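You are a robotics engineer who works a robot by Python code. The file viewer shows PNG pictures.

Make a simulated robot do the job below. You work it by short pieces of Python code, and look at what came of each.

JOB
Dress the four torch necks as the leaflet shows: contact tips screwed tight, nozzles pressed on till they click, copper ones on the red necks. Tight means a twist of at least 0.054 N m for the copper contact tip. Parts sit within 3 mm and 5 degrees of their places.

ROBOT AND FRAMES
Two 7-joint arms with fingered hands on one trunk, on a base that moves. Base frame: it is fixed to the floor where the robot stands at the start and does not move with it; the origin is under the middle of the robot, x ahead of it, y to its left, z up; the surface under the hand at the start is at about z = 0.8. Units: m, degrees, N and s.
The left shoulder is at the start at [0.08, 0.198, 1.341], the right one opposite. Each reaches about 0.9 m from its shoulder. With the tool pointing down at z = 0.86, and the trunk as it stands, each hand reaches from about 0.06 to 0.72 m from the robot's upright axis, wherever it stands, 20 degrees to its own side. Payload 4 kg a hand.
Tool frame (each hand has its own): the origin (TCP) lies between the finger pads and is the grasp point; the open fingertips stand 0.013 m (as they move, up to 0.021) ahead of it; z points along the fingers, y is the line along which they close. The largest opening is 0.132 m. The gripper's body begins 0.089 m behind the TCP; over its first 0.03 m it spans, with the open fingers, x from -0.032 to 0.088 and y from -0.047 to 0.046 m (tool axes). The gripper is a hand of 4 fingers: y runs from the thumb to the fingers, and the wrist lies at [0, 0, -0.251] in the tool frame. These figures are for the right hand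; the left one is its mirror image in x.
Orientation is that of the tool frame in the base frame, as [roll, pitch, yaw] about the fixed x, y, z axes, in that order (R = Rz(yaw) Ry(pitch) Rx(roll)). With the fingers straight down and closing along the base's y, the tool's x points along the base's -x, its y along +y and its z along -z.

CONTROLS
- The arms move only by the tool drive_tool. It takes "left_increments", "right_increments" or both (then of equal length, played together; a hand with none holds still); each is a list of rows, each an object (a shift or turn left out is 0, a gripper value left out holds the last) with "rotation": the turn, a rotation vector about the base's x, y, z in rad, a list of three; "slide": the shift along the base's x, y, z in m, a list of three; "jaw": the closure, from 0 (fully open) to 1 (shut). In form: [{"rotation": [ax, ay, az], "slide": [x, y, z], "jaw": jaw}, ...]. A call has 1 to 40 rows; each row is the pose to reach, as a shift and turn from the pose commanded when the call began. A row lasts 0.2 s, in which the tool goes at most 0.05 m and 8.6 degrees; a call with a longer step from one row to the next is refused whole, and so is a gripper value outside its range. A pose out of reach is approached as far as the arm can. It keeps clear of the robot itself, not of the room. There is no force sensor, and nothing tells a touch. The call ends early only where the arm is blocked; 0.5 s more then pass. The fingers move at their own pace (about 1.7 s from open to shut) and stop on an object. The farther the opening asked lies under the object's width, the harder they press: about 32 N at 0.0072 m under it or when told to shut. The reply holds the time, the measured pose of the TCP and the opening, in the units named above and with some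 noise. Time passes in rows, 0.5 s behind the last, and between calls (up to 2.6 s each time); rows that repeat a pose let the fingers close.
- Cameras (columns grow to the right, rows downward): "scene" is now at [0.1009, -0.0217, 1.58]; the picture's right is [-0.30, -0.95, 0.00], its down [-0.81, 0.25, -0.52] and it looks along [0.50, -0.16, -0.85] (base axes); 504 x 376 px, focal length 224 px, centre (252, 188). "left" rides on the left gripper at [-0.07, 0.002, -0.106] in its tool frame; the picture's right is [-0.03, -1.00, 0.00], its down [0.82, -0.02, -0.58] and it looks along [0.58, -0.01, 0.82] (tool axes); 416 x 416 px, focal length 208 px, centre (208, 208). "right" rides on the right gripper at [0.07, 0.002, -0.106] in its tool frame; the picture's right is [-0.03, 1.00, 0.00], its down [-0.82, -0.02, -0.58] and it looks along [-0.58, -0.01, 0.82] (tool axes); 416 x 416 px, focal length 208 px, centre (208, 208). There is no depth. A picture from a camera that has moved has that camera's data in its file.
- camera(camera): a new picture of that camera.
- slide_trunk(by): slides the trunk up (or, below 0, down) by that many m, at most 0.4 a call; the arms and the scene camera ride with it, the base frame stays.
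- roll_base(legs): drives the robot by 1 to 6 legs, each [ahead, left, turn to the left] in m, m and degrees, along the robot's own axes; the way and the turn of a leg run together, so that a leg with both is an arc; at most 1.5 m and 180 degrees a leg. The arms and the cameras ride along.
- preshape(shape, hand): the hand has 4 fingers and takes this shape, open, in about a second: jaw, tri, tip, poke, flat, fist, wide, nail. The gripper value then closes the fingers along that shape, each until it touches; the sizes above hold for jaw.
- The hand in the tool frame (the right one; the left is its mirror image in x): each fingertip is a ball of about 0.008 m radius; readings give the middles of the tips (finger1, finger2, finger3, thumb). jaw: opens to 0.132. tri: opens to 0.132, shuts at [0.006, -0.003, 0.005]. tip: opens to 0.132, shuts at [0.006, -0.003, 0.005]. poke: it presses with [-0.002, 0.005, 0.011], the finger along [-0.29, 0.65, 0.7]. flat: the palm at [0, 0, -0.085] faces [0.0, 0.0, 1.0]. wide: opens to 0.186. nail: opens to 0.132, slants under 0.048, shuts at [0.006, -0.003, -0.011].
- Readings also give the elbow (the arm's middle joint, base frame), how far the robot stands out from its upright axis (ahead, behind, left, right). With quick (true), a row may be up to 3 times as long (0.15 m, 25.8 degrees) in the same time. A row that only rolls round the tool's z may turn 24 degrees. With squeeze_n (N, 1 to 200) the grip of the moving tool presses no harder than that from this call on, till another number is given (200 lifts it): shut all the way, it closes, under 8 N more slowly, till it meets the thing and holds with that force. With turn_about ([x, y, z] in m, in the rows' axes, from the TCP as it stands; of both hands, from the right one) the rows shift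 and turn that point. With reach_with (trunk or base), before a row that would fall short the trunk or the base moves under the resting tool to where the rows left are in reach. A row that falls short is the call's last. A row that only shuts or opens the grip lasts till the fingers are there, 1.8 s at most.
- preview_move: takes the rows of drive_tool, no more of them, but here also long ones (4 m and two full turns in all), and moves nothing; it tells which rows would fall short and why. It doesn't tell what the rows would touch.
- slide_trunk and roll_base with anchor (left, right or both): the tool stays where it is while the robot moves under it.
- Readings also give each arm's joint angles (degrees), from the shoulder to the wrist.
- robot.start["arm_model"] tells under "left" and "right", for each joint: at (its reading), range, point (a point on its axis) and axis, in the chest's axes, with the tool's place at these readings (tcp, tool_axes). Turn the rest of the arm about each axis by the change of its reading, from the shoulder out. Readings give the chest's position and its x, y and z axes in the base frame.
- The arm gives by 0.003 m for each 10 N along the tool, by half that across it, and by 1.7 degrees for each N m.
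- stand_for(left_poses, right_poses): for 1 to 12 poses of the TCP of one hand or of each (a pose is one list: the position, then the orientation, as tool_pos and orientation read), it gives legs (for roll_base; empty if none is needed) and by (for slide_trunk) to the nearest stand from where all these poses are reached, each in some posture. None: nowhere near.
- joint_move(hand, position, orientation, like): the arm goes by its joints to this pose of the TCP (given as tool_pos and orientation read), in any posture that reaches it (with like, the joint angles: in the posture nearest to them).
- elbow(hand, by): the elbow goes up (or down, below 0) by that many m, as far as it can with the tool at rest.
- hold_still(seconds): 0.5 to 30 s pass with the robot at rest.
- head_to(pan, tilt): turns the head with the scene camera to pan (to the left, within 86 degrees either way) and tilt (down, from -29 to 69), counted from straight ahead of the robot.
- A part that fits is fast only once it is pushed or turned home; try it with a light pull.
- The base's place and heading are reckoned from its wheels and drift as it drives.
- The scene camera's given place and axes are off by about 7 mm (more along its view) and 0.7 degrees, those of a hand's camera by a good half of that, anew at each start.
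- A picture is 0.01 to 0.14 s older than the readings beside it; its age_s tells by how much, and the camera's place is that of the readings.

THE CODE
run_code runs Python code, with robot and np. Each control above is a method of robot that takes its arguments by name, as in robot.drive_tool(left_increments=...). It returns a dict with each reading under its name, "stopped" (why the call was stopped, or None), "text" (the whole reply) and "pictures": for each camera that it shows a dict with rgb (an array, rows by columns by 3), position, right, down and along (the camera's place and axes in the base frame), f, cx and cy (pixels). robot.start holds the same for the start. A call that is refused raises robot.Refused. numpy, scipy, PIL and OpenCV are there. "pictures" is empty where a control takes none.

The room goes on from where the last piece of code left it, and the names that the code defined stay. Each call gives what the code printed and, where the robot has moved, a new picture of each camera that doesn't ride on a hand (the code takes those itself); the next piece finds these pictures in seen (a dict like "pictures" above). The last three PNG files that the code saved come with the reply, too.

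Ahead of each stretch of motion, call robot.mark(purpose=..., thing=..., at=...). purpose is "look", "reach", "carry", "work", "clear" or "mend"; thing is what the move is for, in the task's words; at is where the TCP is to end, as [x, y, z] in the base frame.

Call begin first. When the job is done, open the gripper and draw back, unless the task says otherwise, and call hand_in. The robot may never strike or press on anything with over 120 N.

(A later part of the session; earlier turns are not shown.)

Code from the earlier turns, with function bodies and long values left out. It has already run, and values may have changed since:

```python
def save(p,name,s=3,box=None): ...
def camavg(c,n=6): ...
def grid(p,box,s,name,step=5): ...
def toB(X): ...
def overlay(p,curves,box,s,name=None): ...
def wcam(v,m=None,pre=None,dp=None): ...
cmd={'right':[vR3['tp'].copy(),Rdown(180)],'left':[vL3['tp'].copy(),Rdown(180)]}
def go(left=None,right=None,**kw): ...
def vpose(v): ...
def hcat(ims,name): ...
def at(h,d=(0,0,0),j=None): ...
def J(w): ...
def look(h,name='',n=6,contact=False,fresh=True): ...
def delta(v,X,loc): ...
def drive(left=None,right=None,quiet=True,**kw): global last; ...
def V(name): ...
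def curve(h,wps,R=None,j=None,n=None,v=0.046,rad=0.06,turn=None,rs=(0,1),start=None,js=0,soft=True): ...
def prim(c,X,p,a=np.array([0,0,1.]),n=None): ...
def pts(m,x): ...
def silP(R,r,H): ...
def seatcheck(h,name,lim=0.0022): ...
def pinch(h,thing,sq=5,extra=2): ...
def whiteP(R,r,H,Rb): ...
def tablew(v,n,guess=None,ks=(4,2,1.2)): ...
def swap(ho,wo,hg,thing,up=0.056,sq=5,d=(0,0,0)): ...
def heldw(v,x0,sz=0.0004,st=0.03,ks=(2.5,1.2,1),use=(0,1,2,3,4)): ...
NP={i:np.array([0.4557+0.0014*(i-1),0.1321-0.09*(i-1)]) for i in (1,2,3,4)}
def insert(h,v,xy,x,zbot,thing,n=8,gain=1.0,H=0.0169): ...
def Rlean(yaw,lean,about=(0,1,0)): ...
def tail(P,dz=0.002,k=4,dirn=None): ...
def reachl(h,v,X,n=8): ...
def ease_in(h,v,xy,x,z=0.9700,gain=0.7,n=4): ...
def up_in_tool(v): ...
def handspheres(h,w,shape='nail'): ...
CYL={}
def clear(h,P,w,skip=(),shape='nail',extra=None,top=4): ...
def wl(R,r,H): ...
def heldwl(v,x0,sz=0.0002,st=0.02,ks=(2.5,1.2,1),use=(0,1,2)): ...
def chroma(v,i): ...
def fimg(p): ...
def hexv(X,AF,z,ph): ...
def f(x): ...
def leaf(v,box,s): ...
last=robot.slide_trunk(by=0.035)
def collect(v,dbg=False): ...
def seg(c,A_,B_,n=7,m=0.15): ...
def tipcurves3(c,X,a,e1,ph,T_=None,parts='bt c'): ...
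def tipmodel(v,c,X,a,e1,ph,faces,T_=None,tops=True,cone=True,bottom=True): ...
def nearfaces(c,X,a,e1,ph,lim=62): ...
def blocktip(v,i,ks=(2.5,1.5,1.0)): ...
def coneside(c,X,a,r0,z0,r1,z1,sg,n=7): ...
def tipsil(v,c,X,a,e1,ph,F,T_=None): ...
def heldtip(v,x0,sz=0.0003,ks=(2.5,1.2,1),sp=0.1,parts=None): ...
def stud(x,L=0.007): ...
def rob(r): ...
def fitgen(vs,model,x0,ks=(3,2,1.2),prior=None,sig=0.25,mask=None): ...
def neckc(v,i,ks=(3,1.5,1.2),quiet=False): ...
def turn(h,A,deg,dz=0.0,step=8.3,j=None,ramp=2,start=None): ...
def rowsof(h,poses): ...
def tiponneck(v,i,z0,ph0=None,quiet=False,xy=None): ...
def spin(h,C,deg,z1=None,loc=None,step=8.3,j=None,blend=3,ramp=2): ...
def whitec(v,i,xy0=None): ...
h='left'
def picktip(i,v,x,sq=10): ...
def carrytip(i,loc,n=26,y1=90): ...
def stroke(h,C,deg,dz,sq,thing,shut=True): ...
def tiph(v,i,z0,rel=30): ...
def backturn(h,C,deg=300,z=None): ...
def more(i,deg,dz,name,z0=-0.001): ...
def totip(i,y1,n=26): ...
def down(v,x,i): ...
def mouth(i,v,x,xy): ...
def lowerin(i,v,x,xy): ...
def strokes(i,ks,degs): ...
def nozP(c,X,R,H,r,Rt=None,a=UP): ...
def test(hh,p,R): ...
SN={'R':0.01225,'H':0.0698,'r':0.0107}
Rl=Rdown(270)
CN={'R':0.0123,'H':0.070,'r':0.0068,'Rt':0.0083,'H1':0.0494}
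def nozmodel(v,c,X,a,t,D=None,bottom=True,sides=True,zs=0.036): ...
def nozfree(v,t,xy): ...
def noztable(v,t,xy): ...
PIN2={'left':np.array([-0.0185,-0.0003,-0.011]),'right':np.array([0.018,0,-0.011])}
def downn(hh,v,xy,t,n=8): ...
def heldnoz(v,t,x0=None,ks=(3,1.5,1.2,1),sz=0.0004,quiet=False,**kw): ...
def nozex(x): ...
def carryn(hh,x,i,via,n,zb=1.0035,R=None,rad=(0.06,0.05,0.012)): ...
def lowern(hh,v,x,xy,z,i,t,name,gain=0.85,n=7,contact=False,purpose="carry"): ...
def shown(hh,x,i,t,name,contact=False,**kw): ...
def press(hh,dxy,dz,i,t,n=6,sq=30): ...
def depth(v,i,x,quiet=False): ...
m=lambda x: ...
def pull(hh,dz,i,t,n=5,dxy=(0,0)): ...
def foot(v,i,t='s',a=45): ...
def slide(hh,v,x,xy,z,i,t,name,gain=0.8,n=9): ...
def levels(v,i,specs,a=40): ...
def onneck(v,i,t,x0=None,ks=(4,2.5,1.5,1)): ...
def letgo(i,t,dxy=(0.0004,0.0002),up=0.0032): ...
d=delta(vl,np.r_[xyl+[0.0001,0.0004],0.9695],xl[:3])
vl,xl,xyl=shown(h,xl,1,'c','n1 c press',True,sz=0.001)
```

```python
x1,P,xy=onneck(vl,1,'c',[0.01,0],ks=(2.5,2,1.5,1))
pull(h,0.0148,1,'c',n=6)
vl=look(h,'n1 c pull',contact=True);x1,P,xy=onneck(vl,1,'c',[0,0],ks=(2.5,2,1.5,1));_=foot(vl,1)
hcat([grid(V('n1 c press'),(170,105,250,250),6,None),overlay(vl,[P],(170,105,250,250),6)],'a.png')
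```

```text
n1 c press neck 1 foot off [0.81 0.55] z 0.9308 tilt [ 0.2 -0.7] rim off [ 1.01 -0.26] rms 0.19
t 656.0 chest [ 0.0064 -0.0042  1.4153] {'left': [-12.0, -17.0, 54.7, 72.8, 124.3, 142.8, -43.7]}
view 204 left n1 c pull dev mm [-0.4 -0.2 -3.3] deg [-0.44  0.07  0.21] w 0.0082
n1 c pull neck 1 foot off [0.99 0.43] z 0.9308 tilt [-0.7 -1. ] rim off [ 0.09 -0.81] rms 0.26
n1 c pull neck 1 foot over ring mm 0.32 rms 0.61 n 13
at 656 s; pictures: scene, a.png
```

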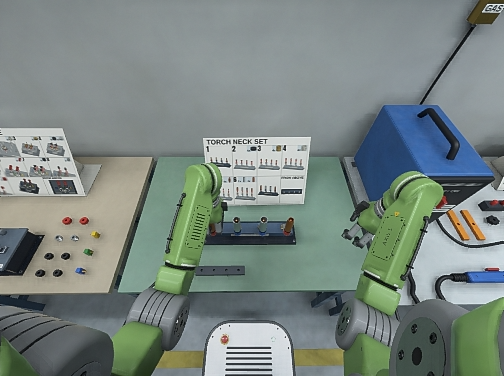

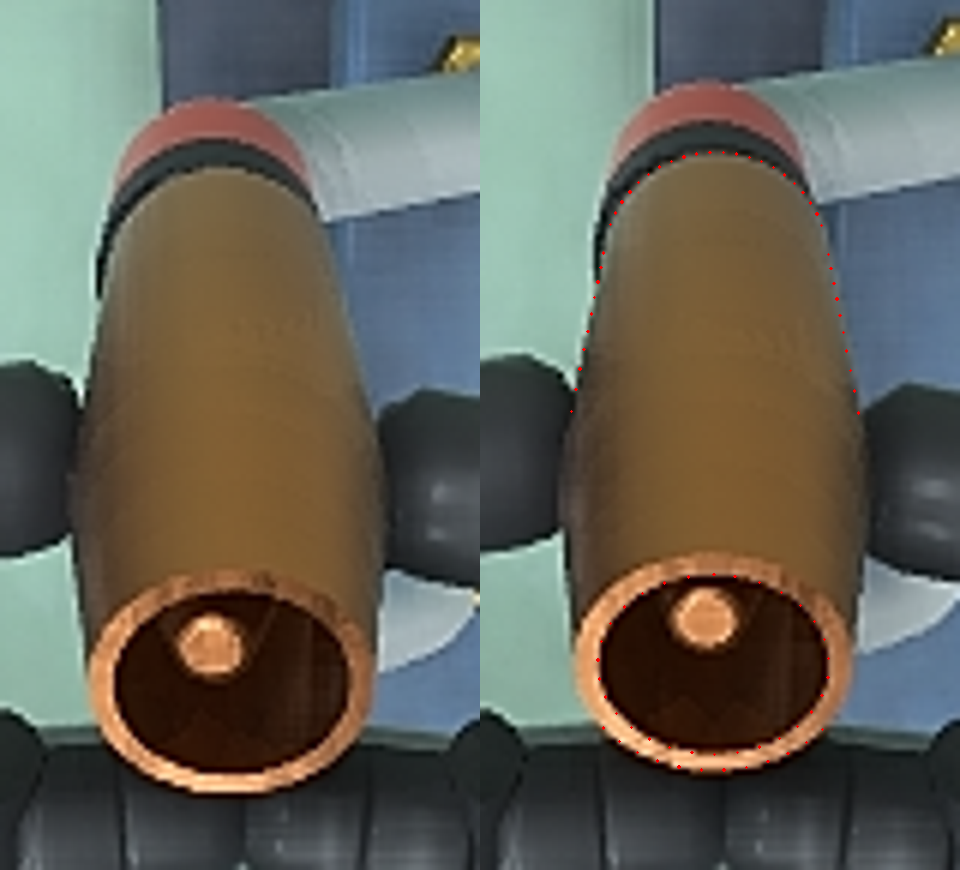

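```python
p=cmd[h][0];robot.mark(purpose="work",thing="copper nozzle on neck 1: settle on its ring after the pull",at=toB(p-[0,0,0.009]).tolist())
go(left=curve(h,[p+[-0.0003,0.0006,-0.009]],n=4,soft=False))
e,z=letgo(1,'c',dxy=(0.0002,0.0001),up=0.0025);print(e,z);assert e<0.002 and z<0.932
CYL['noz1']=(NP[1],0.0125,0.928,1.002)
p=cmd[h][0];go(left=curve(h,[p+[0,0,0.06]],n=6,soft=False))
v=look(h,'above1',n=12)
xa,Pa,_=onneck(v,1,'c',[0,0],ks=(2.5,2,1.5,1));xb,Pb,_=onneck(v,2,'s',[0,0],ks=(3,2,1.5,1))
o=levels(v,2,[(0.013,0.920,1,3),(0.01224,0.9293,-1,3)])
hcat([grid(v,(165,80,255,340),3.4,None),overlay(v,[Pb],(185,180,235,280),8.4)],'b.png')
```

```text
t 656.9 chest [ 0.0026 -0.0057  1.4163] {'left': [-12.1, -16.4, 53.9, 72.7, 124.6, 142.0, -43.0]}
t 658.8 chest [ 0.0053 -0.0031  1.4164] {'left': [-12.1, -16.5, 53.8, 72.7, 124.7, 141.8, -43.0]}
view 205 left n1 final dev mm [ 1.  -0.8  0.7] deg [-0.2  -0.04  0.2 ] w 0.0369
n1 final neck 1 foot off [1.11 0.55] z 0.9317 tilt [-0.7  0.1] rim off [0.32 0.64] rms 0.42
n1 final neck 1 foot over ring mm 0.94 rms 0.59 n 13
0.0003470747946933018 0.9316862364333853
t 660.4 chest [ 0.0052 -0.0032  1.4164] {'left': [-12.1, -20.4, 69.0, 66.8, 114.4, 154.4, -53.2]}
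view 206 left above1 dev mm [-0.1 -1.9 -1.2] deg [-0.2   0.03  0.22] w 0.037
above1 neck 1 foot off [1.12 0.61] z 0.932 tilt [-0.3 -1.9] rim off [ 0.75 -1.68] rms 0.3
above1 neck 2 foot off [0.81 1.42] z 0.9314 tilt [-1.2  0.3] rim off [-0.68  1.74] rms 0.17
above1 2 [(np.float64(0.9205), 23), (np.float64(0.9288), 24)] view angle 33.1 az 91
at 660 s; pictures: scene, a.png, b.png
```

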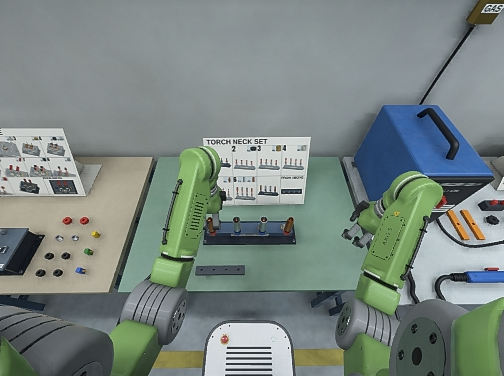

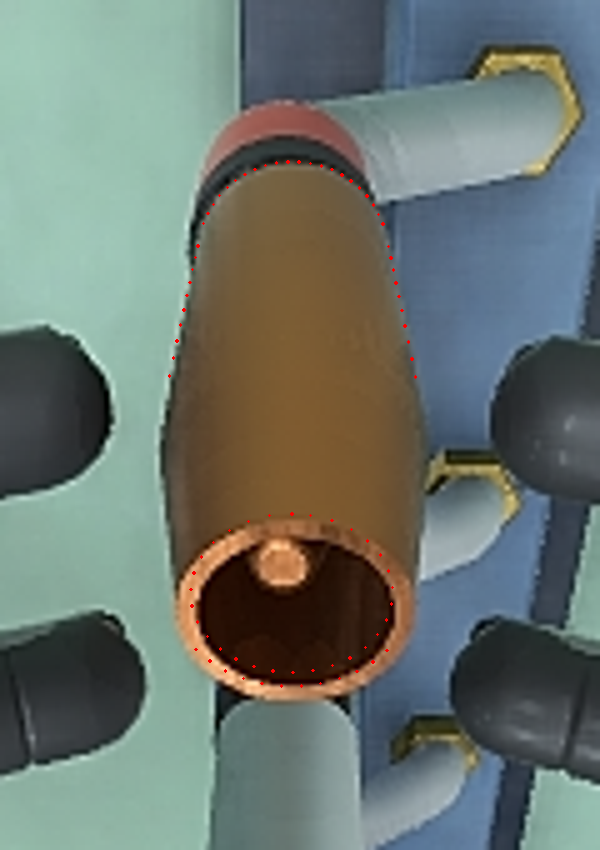

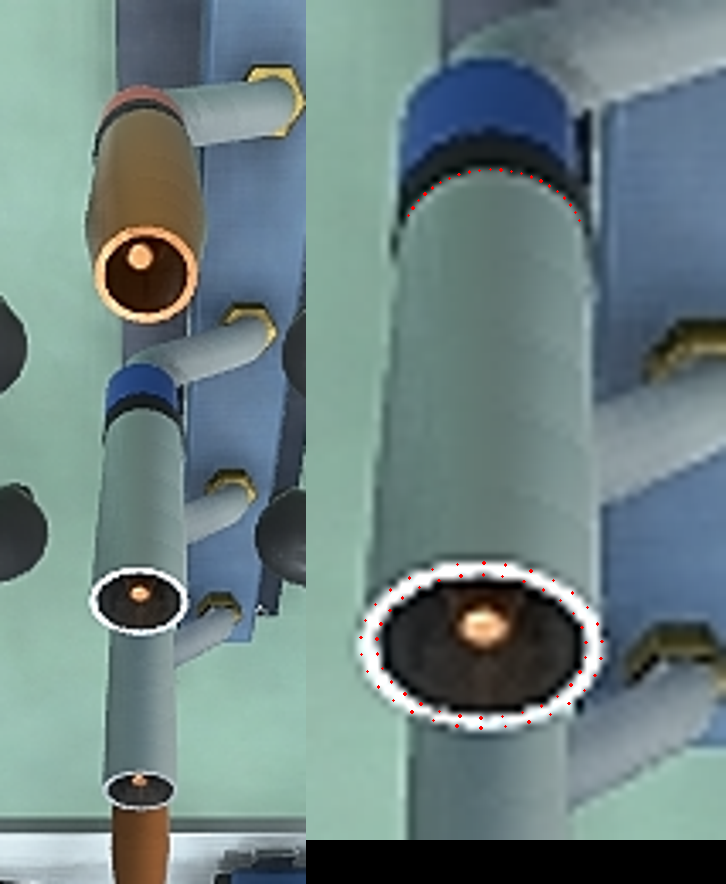

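```python
def rimtip(v,i,t):
    c=wcam(v);xy,_=neckc(v,i,quiet=True);D=SN if t=='s' else CN;out=[]
    for r_,z_,sg in ((D['r'],1.001,1),(0.0026,0.996,-1)):
        best=None
        for dx in (-0.001,0,0.001):
            for dy in (-0.002,-0.001,0,0.001,0.002):
                m=lambda x:[(v,prim(c,np.r_[x[:2],z_],('arc',x[2],0,0,345),n=24),sg)]
                x,sd,e,E=fitgen(None,m,[xy[0]+dx,xy[1]+dy,r_],ks=(2.5,1.5,1),prior=lambda x:(x[2]-r_)/0.0003)
                sc=e+2*(1-np.mean(E[0][2]))
                if best is None or sc<best[0]: best=(sc,x,pts(m,x))
        out.append(best)
    X=np.r_[out[0][1][:2],1.001];d=X-c['position'];off=out[0][1][:2]-out[1][1][:2]
    print(v['name'],i,'rim-tip at dz 5 mm',(off*1000).round(2),'ray slope',(d[:2]/-d[2]).round(2),'r',(np.array([out[0][1][2],out[1][1][2]])*1000).round(2),'sc',round(out[0][0],2),round(out[1][0],2))
    return off,d[:2]/-d[2],np.vstack([out[0][2],out[1][2]])
def solve(L):
    A=[];b=[]
    for off,s,_ in L:
        A+=[[1,0,s[0]],[0,1,s[1]]];b+=list(off)
    x=np.linalg.lstsq(np.array(A),np.array(b),rcond=None)[0];print('  => rim off',(x[:2]*1000).round(2),'rim over tip',round(5+x[2]*1000,2))
R1=[rimtip(V(n),1,'c') for n in ('n1 final','above1')];solve(R1)
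R3=[rimtip(V(n),3,'s') for n in ('n3 s free2','above3')];solve(R3)
R4=[rimtip(V('n4 final'),4,'c')];R2=[rimtip(V('above1'),2,'s'),rimtip(V('n2 s pull2'),2,'s')];solve(R2)
_=rimtip(V('n1 c press'),1,'c')
hcat([overlay(V('n1 final'),[R1[0][2]],(180,195,240,250),9),overlay(V('above1'),[R1[1][2]],(185,140,232,185),11),overlay(V('n4 final'),[R4[0][2]],(180,195,240,250),9)],'a.png')
```

```text
n1 final 1 rim-tip at dz 5 mm [ 1.07 -1.13] ray slope [ 0.03 -0.83] r [7.46 2.12] sc 0.36 0.47
above1 1 rim-tip at dz 5 mm [ 1.12 -1.63] ray slope [ 0.02 -0.42] r [7.47 2.27] sc 0.13 0.14
  => rim off [ 1.13 -2.15] rim over tip 3.77
n3 s free2 3 rim-tip at dz 5 mm [0.31 0.46] ray slope [ 0.04 -0.75] r [10.51  2.32] sc 0.17 0.71
above3 3 rim-tip at dz 5 mm [ 0.25 -0.21] ray slope [ 0.03 -0.4 ] r [10.59  2.2 ] sc 0.15 0.19
  => rim off [ 0.35 -1.  ] rim over tip 3.04
n4 final 4 rim-tip at dz 5 mm [-0.01  1.21] ray slope [ 0.04 -0.86] r [7.45 2.07] sc 0.13 0.59
above1 2 rim-tip at dz 5 mm [-0.23  2.39] ray slope [ 0.02 -1.14] r [10.49  2.34] sc 0.14 0.1
n2 s pull2 2 rim-tip at dz 5 mm [-0.86  1.16] ray slope [ 0.03 -0.69] r [10.69  2.49] sc 0.46 0.57
  => rim off [-0.48 -0.75] rim over tip 2.24
n1 c press 1 rim-tip at dz 5 mm [1.33 0.39] ray slope [ 0.04 -0.79] r [7.45 2.25] sc 0.13 0.6
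at 660 s; pictures: a.png
```

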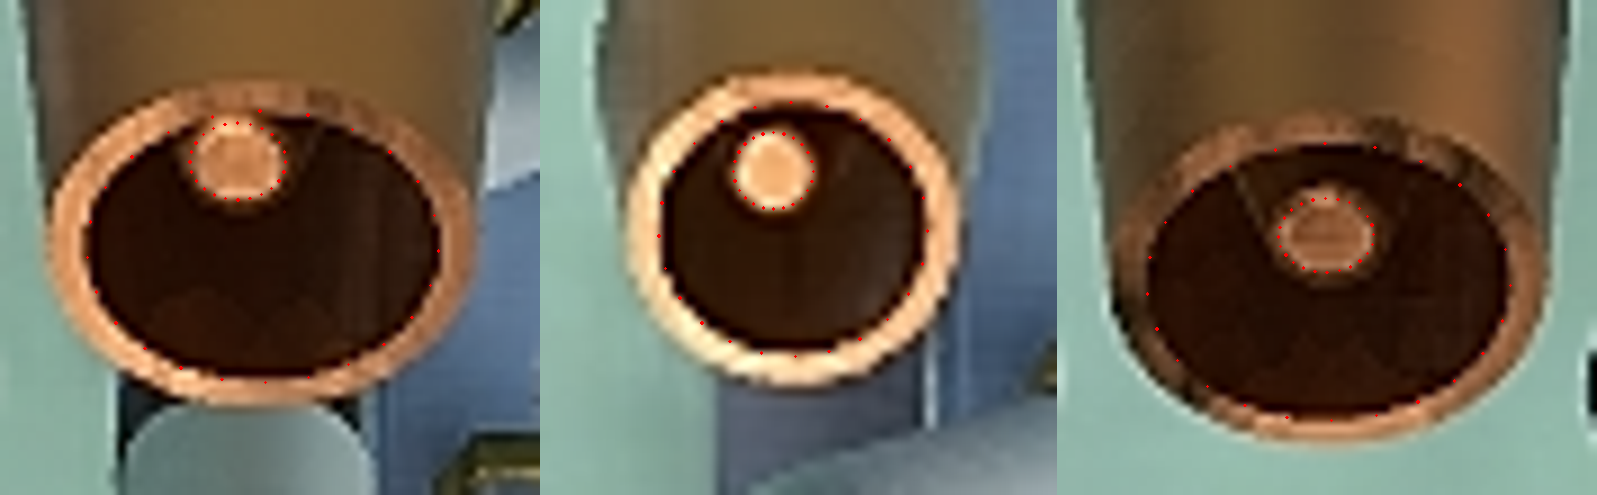

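```python
xy1,_=neckc(v,1);p=cmd[h][0]
tg=p+delta(v,np.r_[xy1+[0.0003,-0.0004],0.973],PIN2[h]);print(tg-p)
robot.mark(purpose="mend",thing="copper nozzle on neck 1: set straight",at=toB(tg).tolist())
go(left=curve(h,[np.r_[tg[:2],p[2]-0.012],tg],n=7))
v=look(h,'n1 c mend0');tp,tRm=vpose(v);xy1,_=neckc(v,1);l=tRm.T@(np.r_[xy1+[0.0003,-0.0004],0.973]-tp);print(l*1000)
d=tRm@np.r_[(l-PIN2[h])[:2],0]*0.8;d[2]=0;assert np.linalg.norm(d)<0.002
drive(left=[at(h,d,j=1.0),at(h,d),at(h,d)],squeeze_n=25)
v=look(h,'n1 c mend1',contact=True);o=rimtip(v,1,'c');print('rim off now',((o[0]+o[1]*0.0016)*1000).round(2))
overlay(v,[o[2]],(150,100,270,270),5,'a.png')
```

```text
neck 1 vs map [-0.38  0.35] rms 0.13 in tool [-18.74   2.24  52.  ]
[-0.0022 -0.0002 -0.0585]
t 662.3 chest [ 0.0053 -0.0031  1.4164] {'left': [-12.2, -16.7, 53.6, 73.5, 124.1, 142.5, -43.5]}
view 207 left n1 c mend0 dev mm [ 0.9 -0.5  0.3] deg [-0.14  0.03  0.14] w 0.037
neck 1 vs map [0.18 1.07] rms 0.11 in tool [-18.81   0.04  -5.61]
[-18.4184  -0.258  -10.107 ]
t 664.0 chest [ 0.0052 -0.0032  1.4164] {'left': [-12.1, -16.8, 53.8, 73.5, 124.1, 142.6, -43.6]}
view 208 left n1 c mend1 dev mm [ 1.  -0.2  0.2] deg [-0.12  0.01  0.17] w 0.0121
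n1 c mend1 1 rim-tip at dz 5 mm [ 0.17 -1.26] ray slope [ 0.05 -0.81] r [7.46 2.23] sc 0.21 0.49
rim off now [ 0.25 -2.56]
at 664 s; pictures: scene, a.png
```

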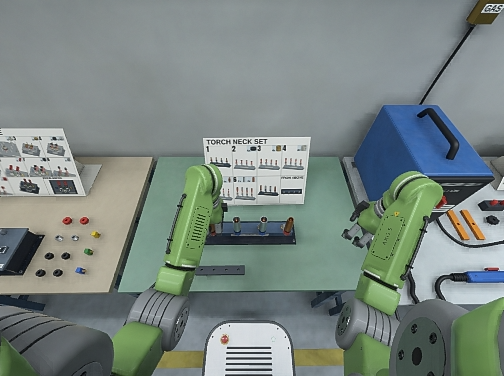

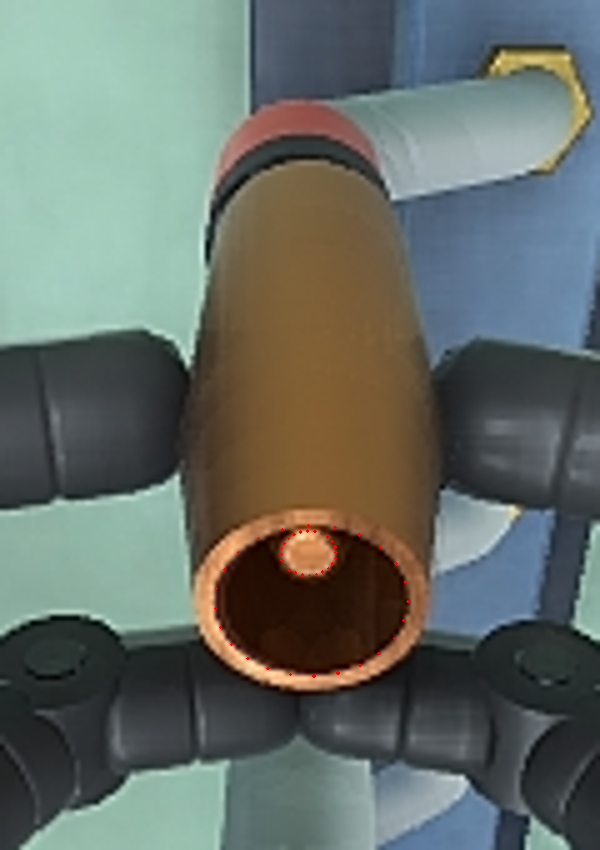

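```python
p=cmd[h][0]
go(left=[(p+[0,0.0012,-0.0005],Rl,None),(p+[0,0.002,-0.002],Rl,None),(p+[0,0.0022,-0.0045],Rl,None),(p+[0,0.0022,-0.006],Rl,None)])
v=look(h,'n1 c mend2',contact=True);o=rimtip(v,1,'c');print('rim off now',((o[0]+o[1]*0.0018)*1000).round(2));_=foot(v,1)
overlay(v,[o[2]],(150,100,270,270),5,'a.png')
```

```text
t 665.6 chest [ 0.0029 -0.0045  1.4152] {'left': [-12.1, -17.9, 56.2, 70.9, 125.8, 140.0, -41.8]}
view 209 left n1 c mend2 dev mm [ 0.6 -1.4  4.6] deg [ 0.12 -0.17  0.13] w 0.0093
n1 c mend2 1 rim-tip at dz 5 mm [-0.26  1.71] ray slope [ 0.04 -0.79] r [7.49 2.36] sc 0.34 0.57
rim off now [-0.18  0.29]
n1 c mend2 neck 1 foot over ring mm -0.33 rms 0.5 n 15
at 666 s; pictures: scene, a.png
```

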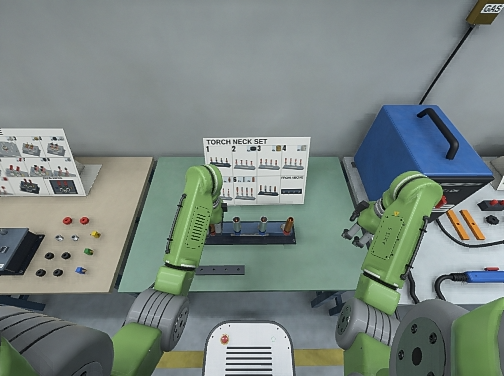

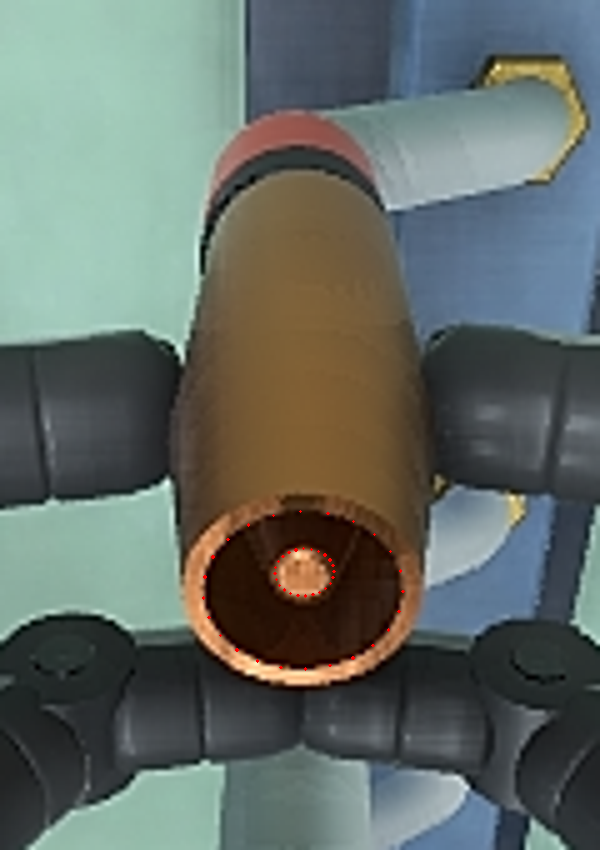

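```python
q=cmd[h][0];d=np.array([0.0002,-0.0005,0.003])
robot.mark(purpose="clear",thing="copper nozzle on neck 1",at=toB(np.array([0.44,0.29,1.03])).tolist())
go(left=[(q+d*0.5,Rl,None),(q+d,Rl,None),(q+d,Rl,J(0.036))])
v=look(h,'n1 final2');o=rimtip(v,1,'c');e=(o[0]+o[1]*0.0018);print('rim off now',(e*1000).round(2));_=foot(v,1)
overlay(v,[o[2]],(150,100,270,270),5,'a.png')
assert np.linalg.norm(e)<0.0016
p=cmd[h][0];PL=curve(h,[p+[0,0,0.065],[0.45,0.27,1.035]],rad=0.02,n=13,j=J(0.10),js=0.55)
assert clear(h,PL,0.036)>0.003 and clear(h,PL[6:],0.10,skip=('noz1','tip1','stack1','col1'))>0.01
print([np.round(a[0],3) for a in PL[5:8]])
go(left=PL)
v=look(h,'end',n=12);save(v,'b.png',2)
```

```text
t 667.5 chest [ 0.0039 -0.0033  1.4144] {'left': [-12.1, -18.2, 56.2, 71.2, 126.1, 140.0, -41.7]}
view 210 left n1 final2 dev mm [-0.8 -1.6  0.4] deg [-0.14 -0.01  0.18] w 0.0368
n1 final2 1 rim-tip at dz 5 mm [0.68 1.8 ] ray slope [ 0.07 -0.81] r [7.48 2.28] sc 0.12 0.58
rim off now [0.8  0.34]
n1 final2 neck 1 foot over ring mm -0.05 rms 0.46 n 15
clear left [('noz1', np.float64(5.0), 0), ('stack1', np.float64(7.4), 0), ('tip1', np.float64(10.9), 0), ('col1', np.float64(36.6), 0)]
clear left [('noz2', np.float64(76.4), 0), ('stack2', np.float64(80.7), 0), ('tip2', np.float64(82.3), 0), ('pipe1', np.float64(90.7), 0)]
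[array([0.454, 0.19 , 1.029]), array([0.452, 0.213, 1.031]), array([0.452, 0.233, 1.032])]
t 670.6 chest [ 0.0039 -0.0042  1.4156] {'left': [11.5, -27.4, 80.9, 60.9, 116.9, 151.7, -74.5]}
view 211 left end dev mm [-0.6 -1.4  0.1] deg [-0.22 -0.02  0.13] w 0.0981
at 671 s; pictures: scene, a.png, b.png
```

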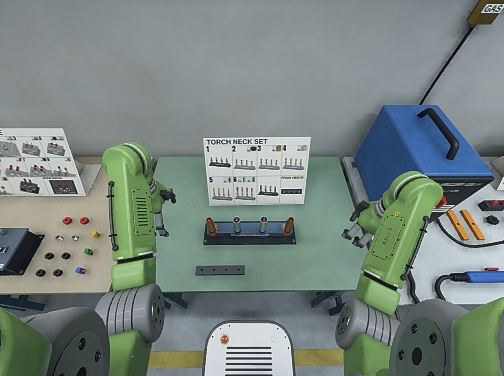

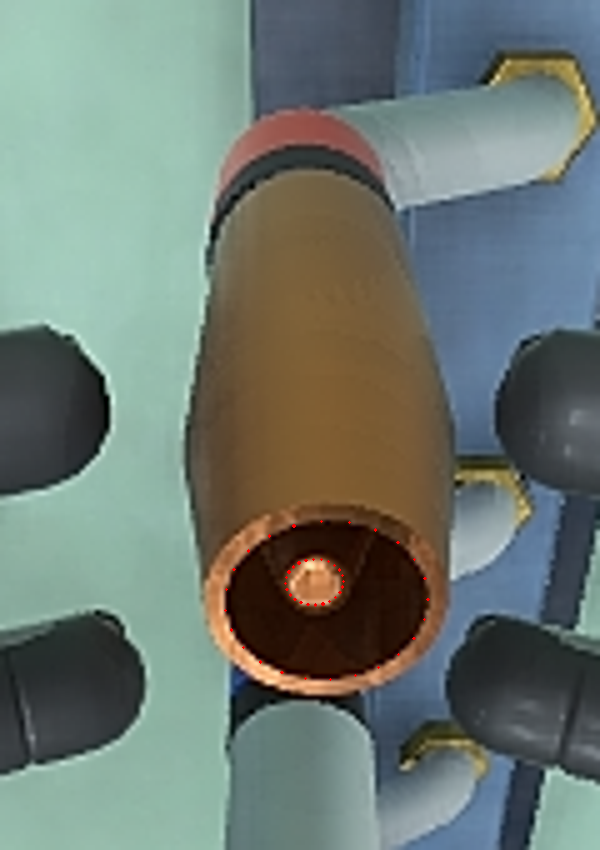

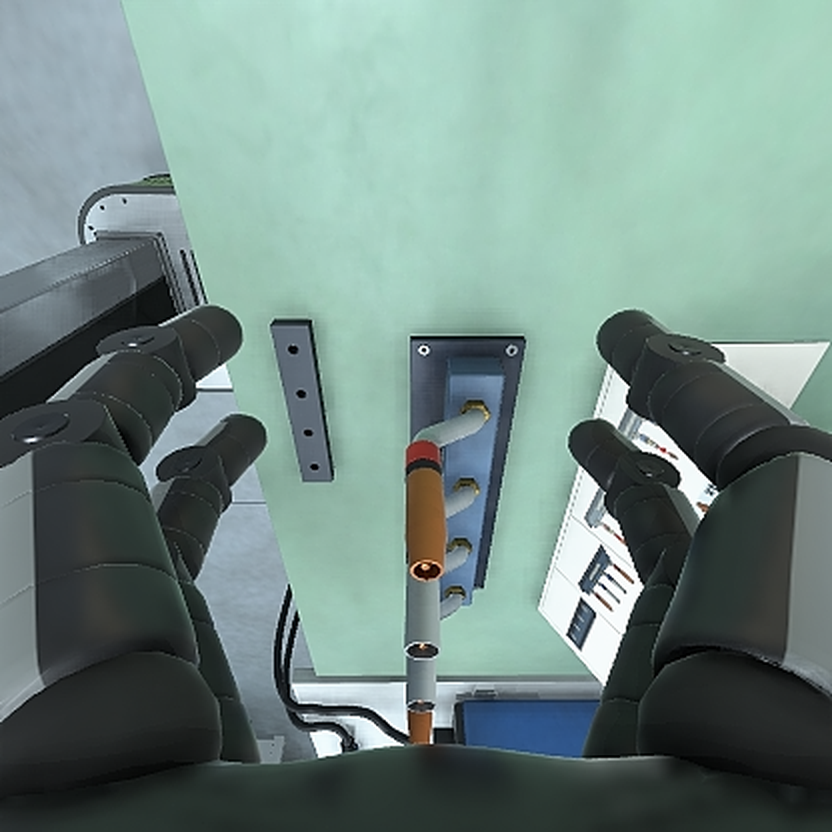

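```python
sc=camavg('scene',12);grid(sc,(185,125,325,285),7,'a.png')
grid(V('n4 hover c4'),(140,165,385,350),5,None).rotate(180).save('b.png')
o=levels(v,1,[(0.013,0.920,1,3),(0.01224,0.9293,-1,3)]);_=rimtip(v,1,'c')
```

```text
end 1 [(np.float64(0.9206), 24), (np.float64(0.9289), 23)] view angle 42.4 az 93
end 1 rim-tip at dz 5 mm [0.59 3.83] ray slope [ 0.08 -1.47] r [7.38 2.48] sc 0.26 0.15
at 671 s; pictures: a.png, b.png
```

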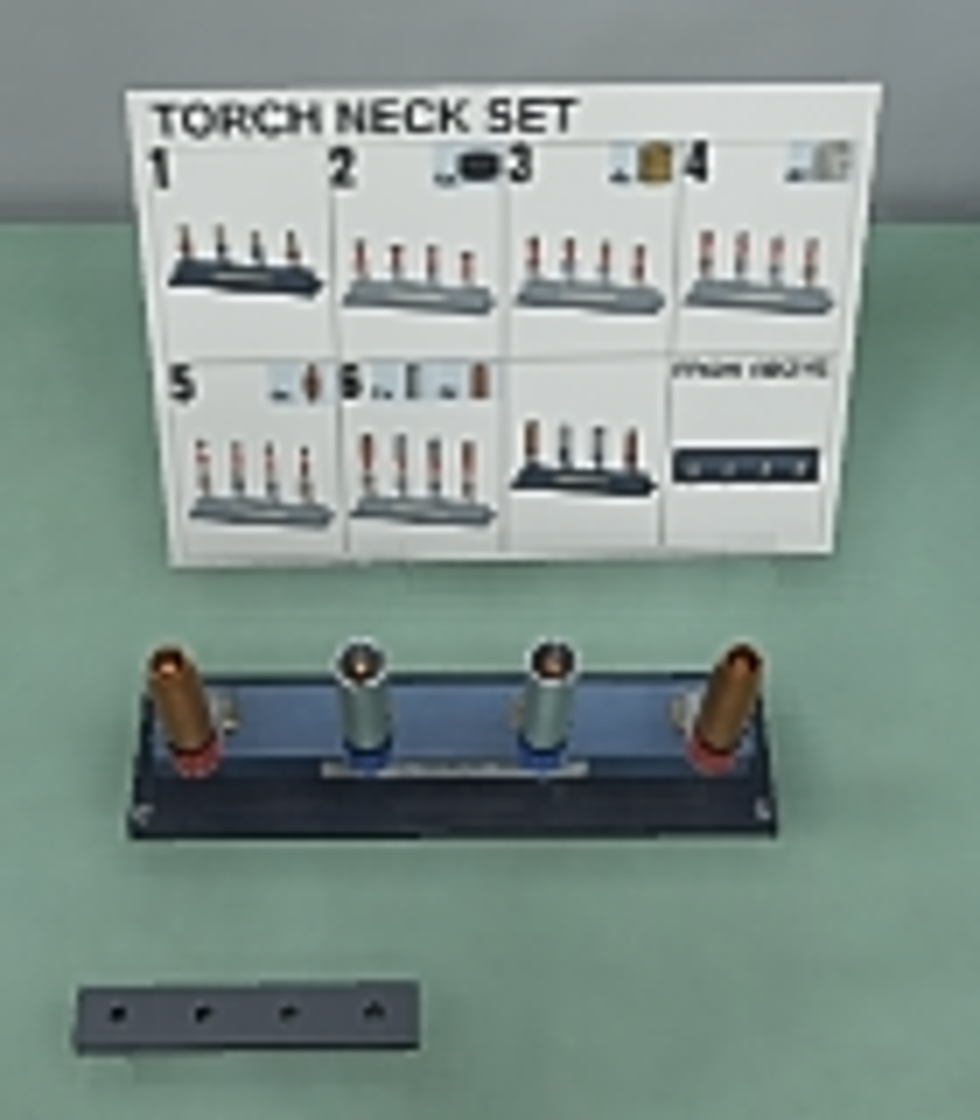

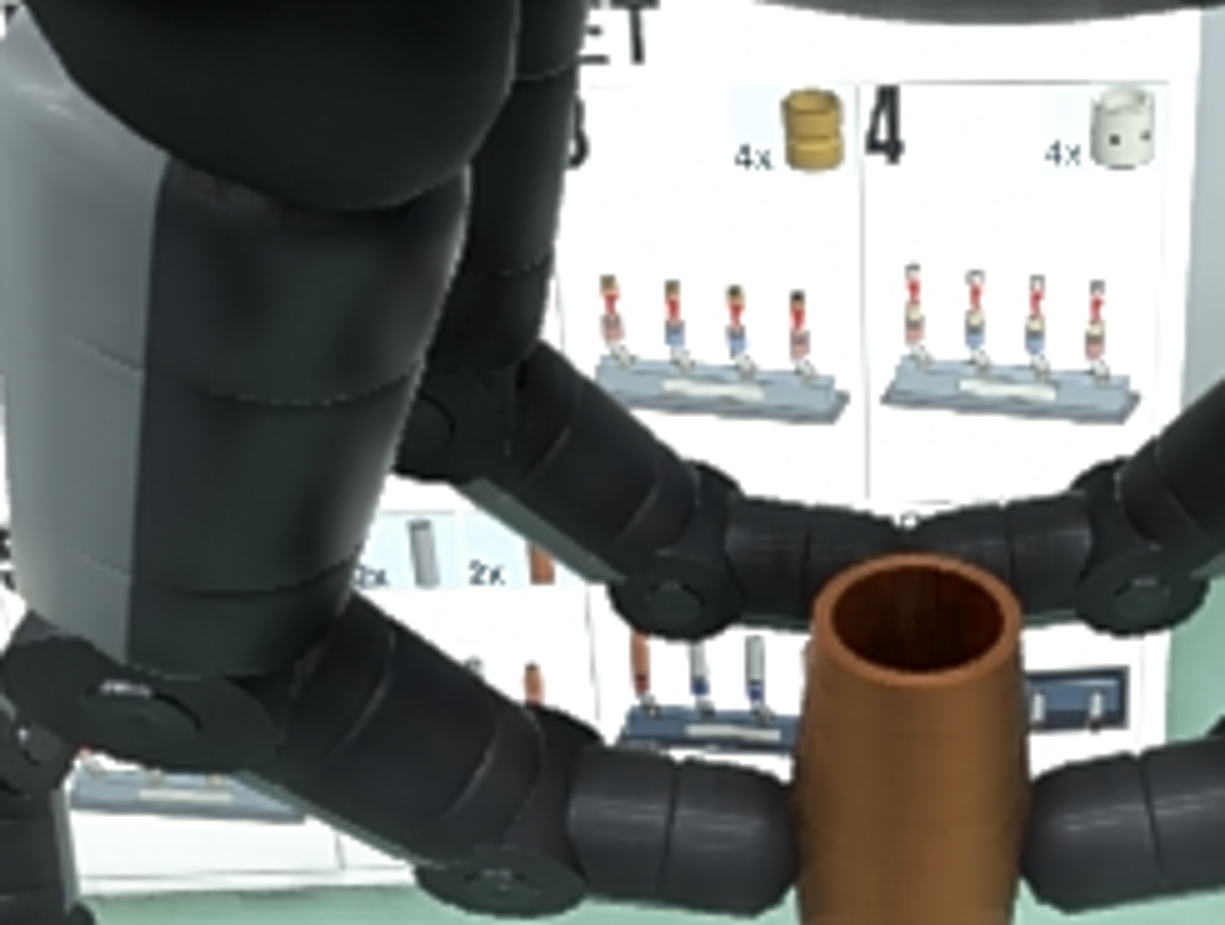

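Request:
hand_in()

```text
Handed in.
```

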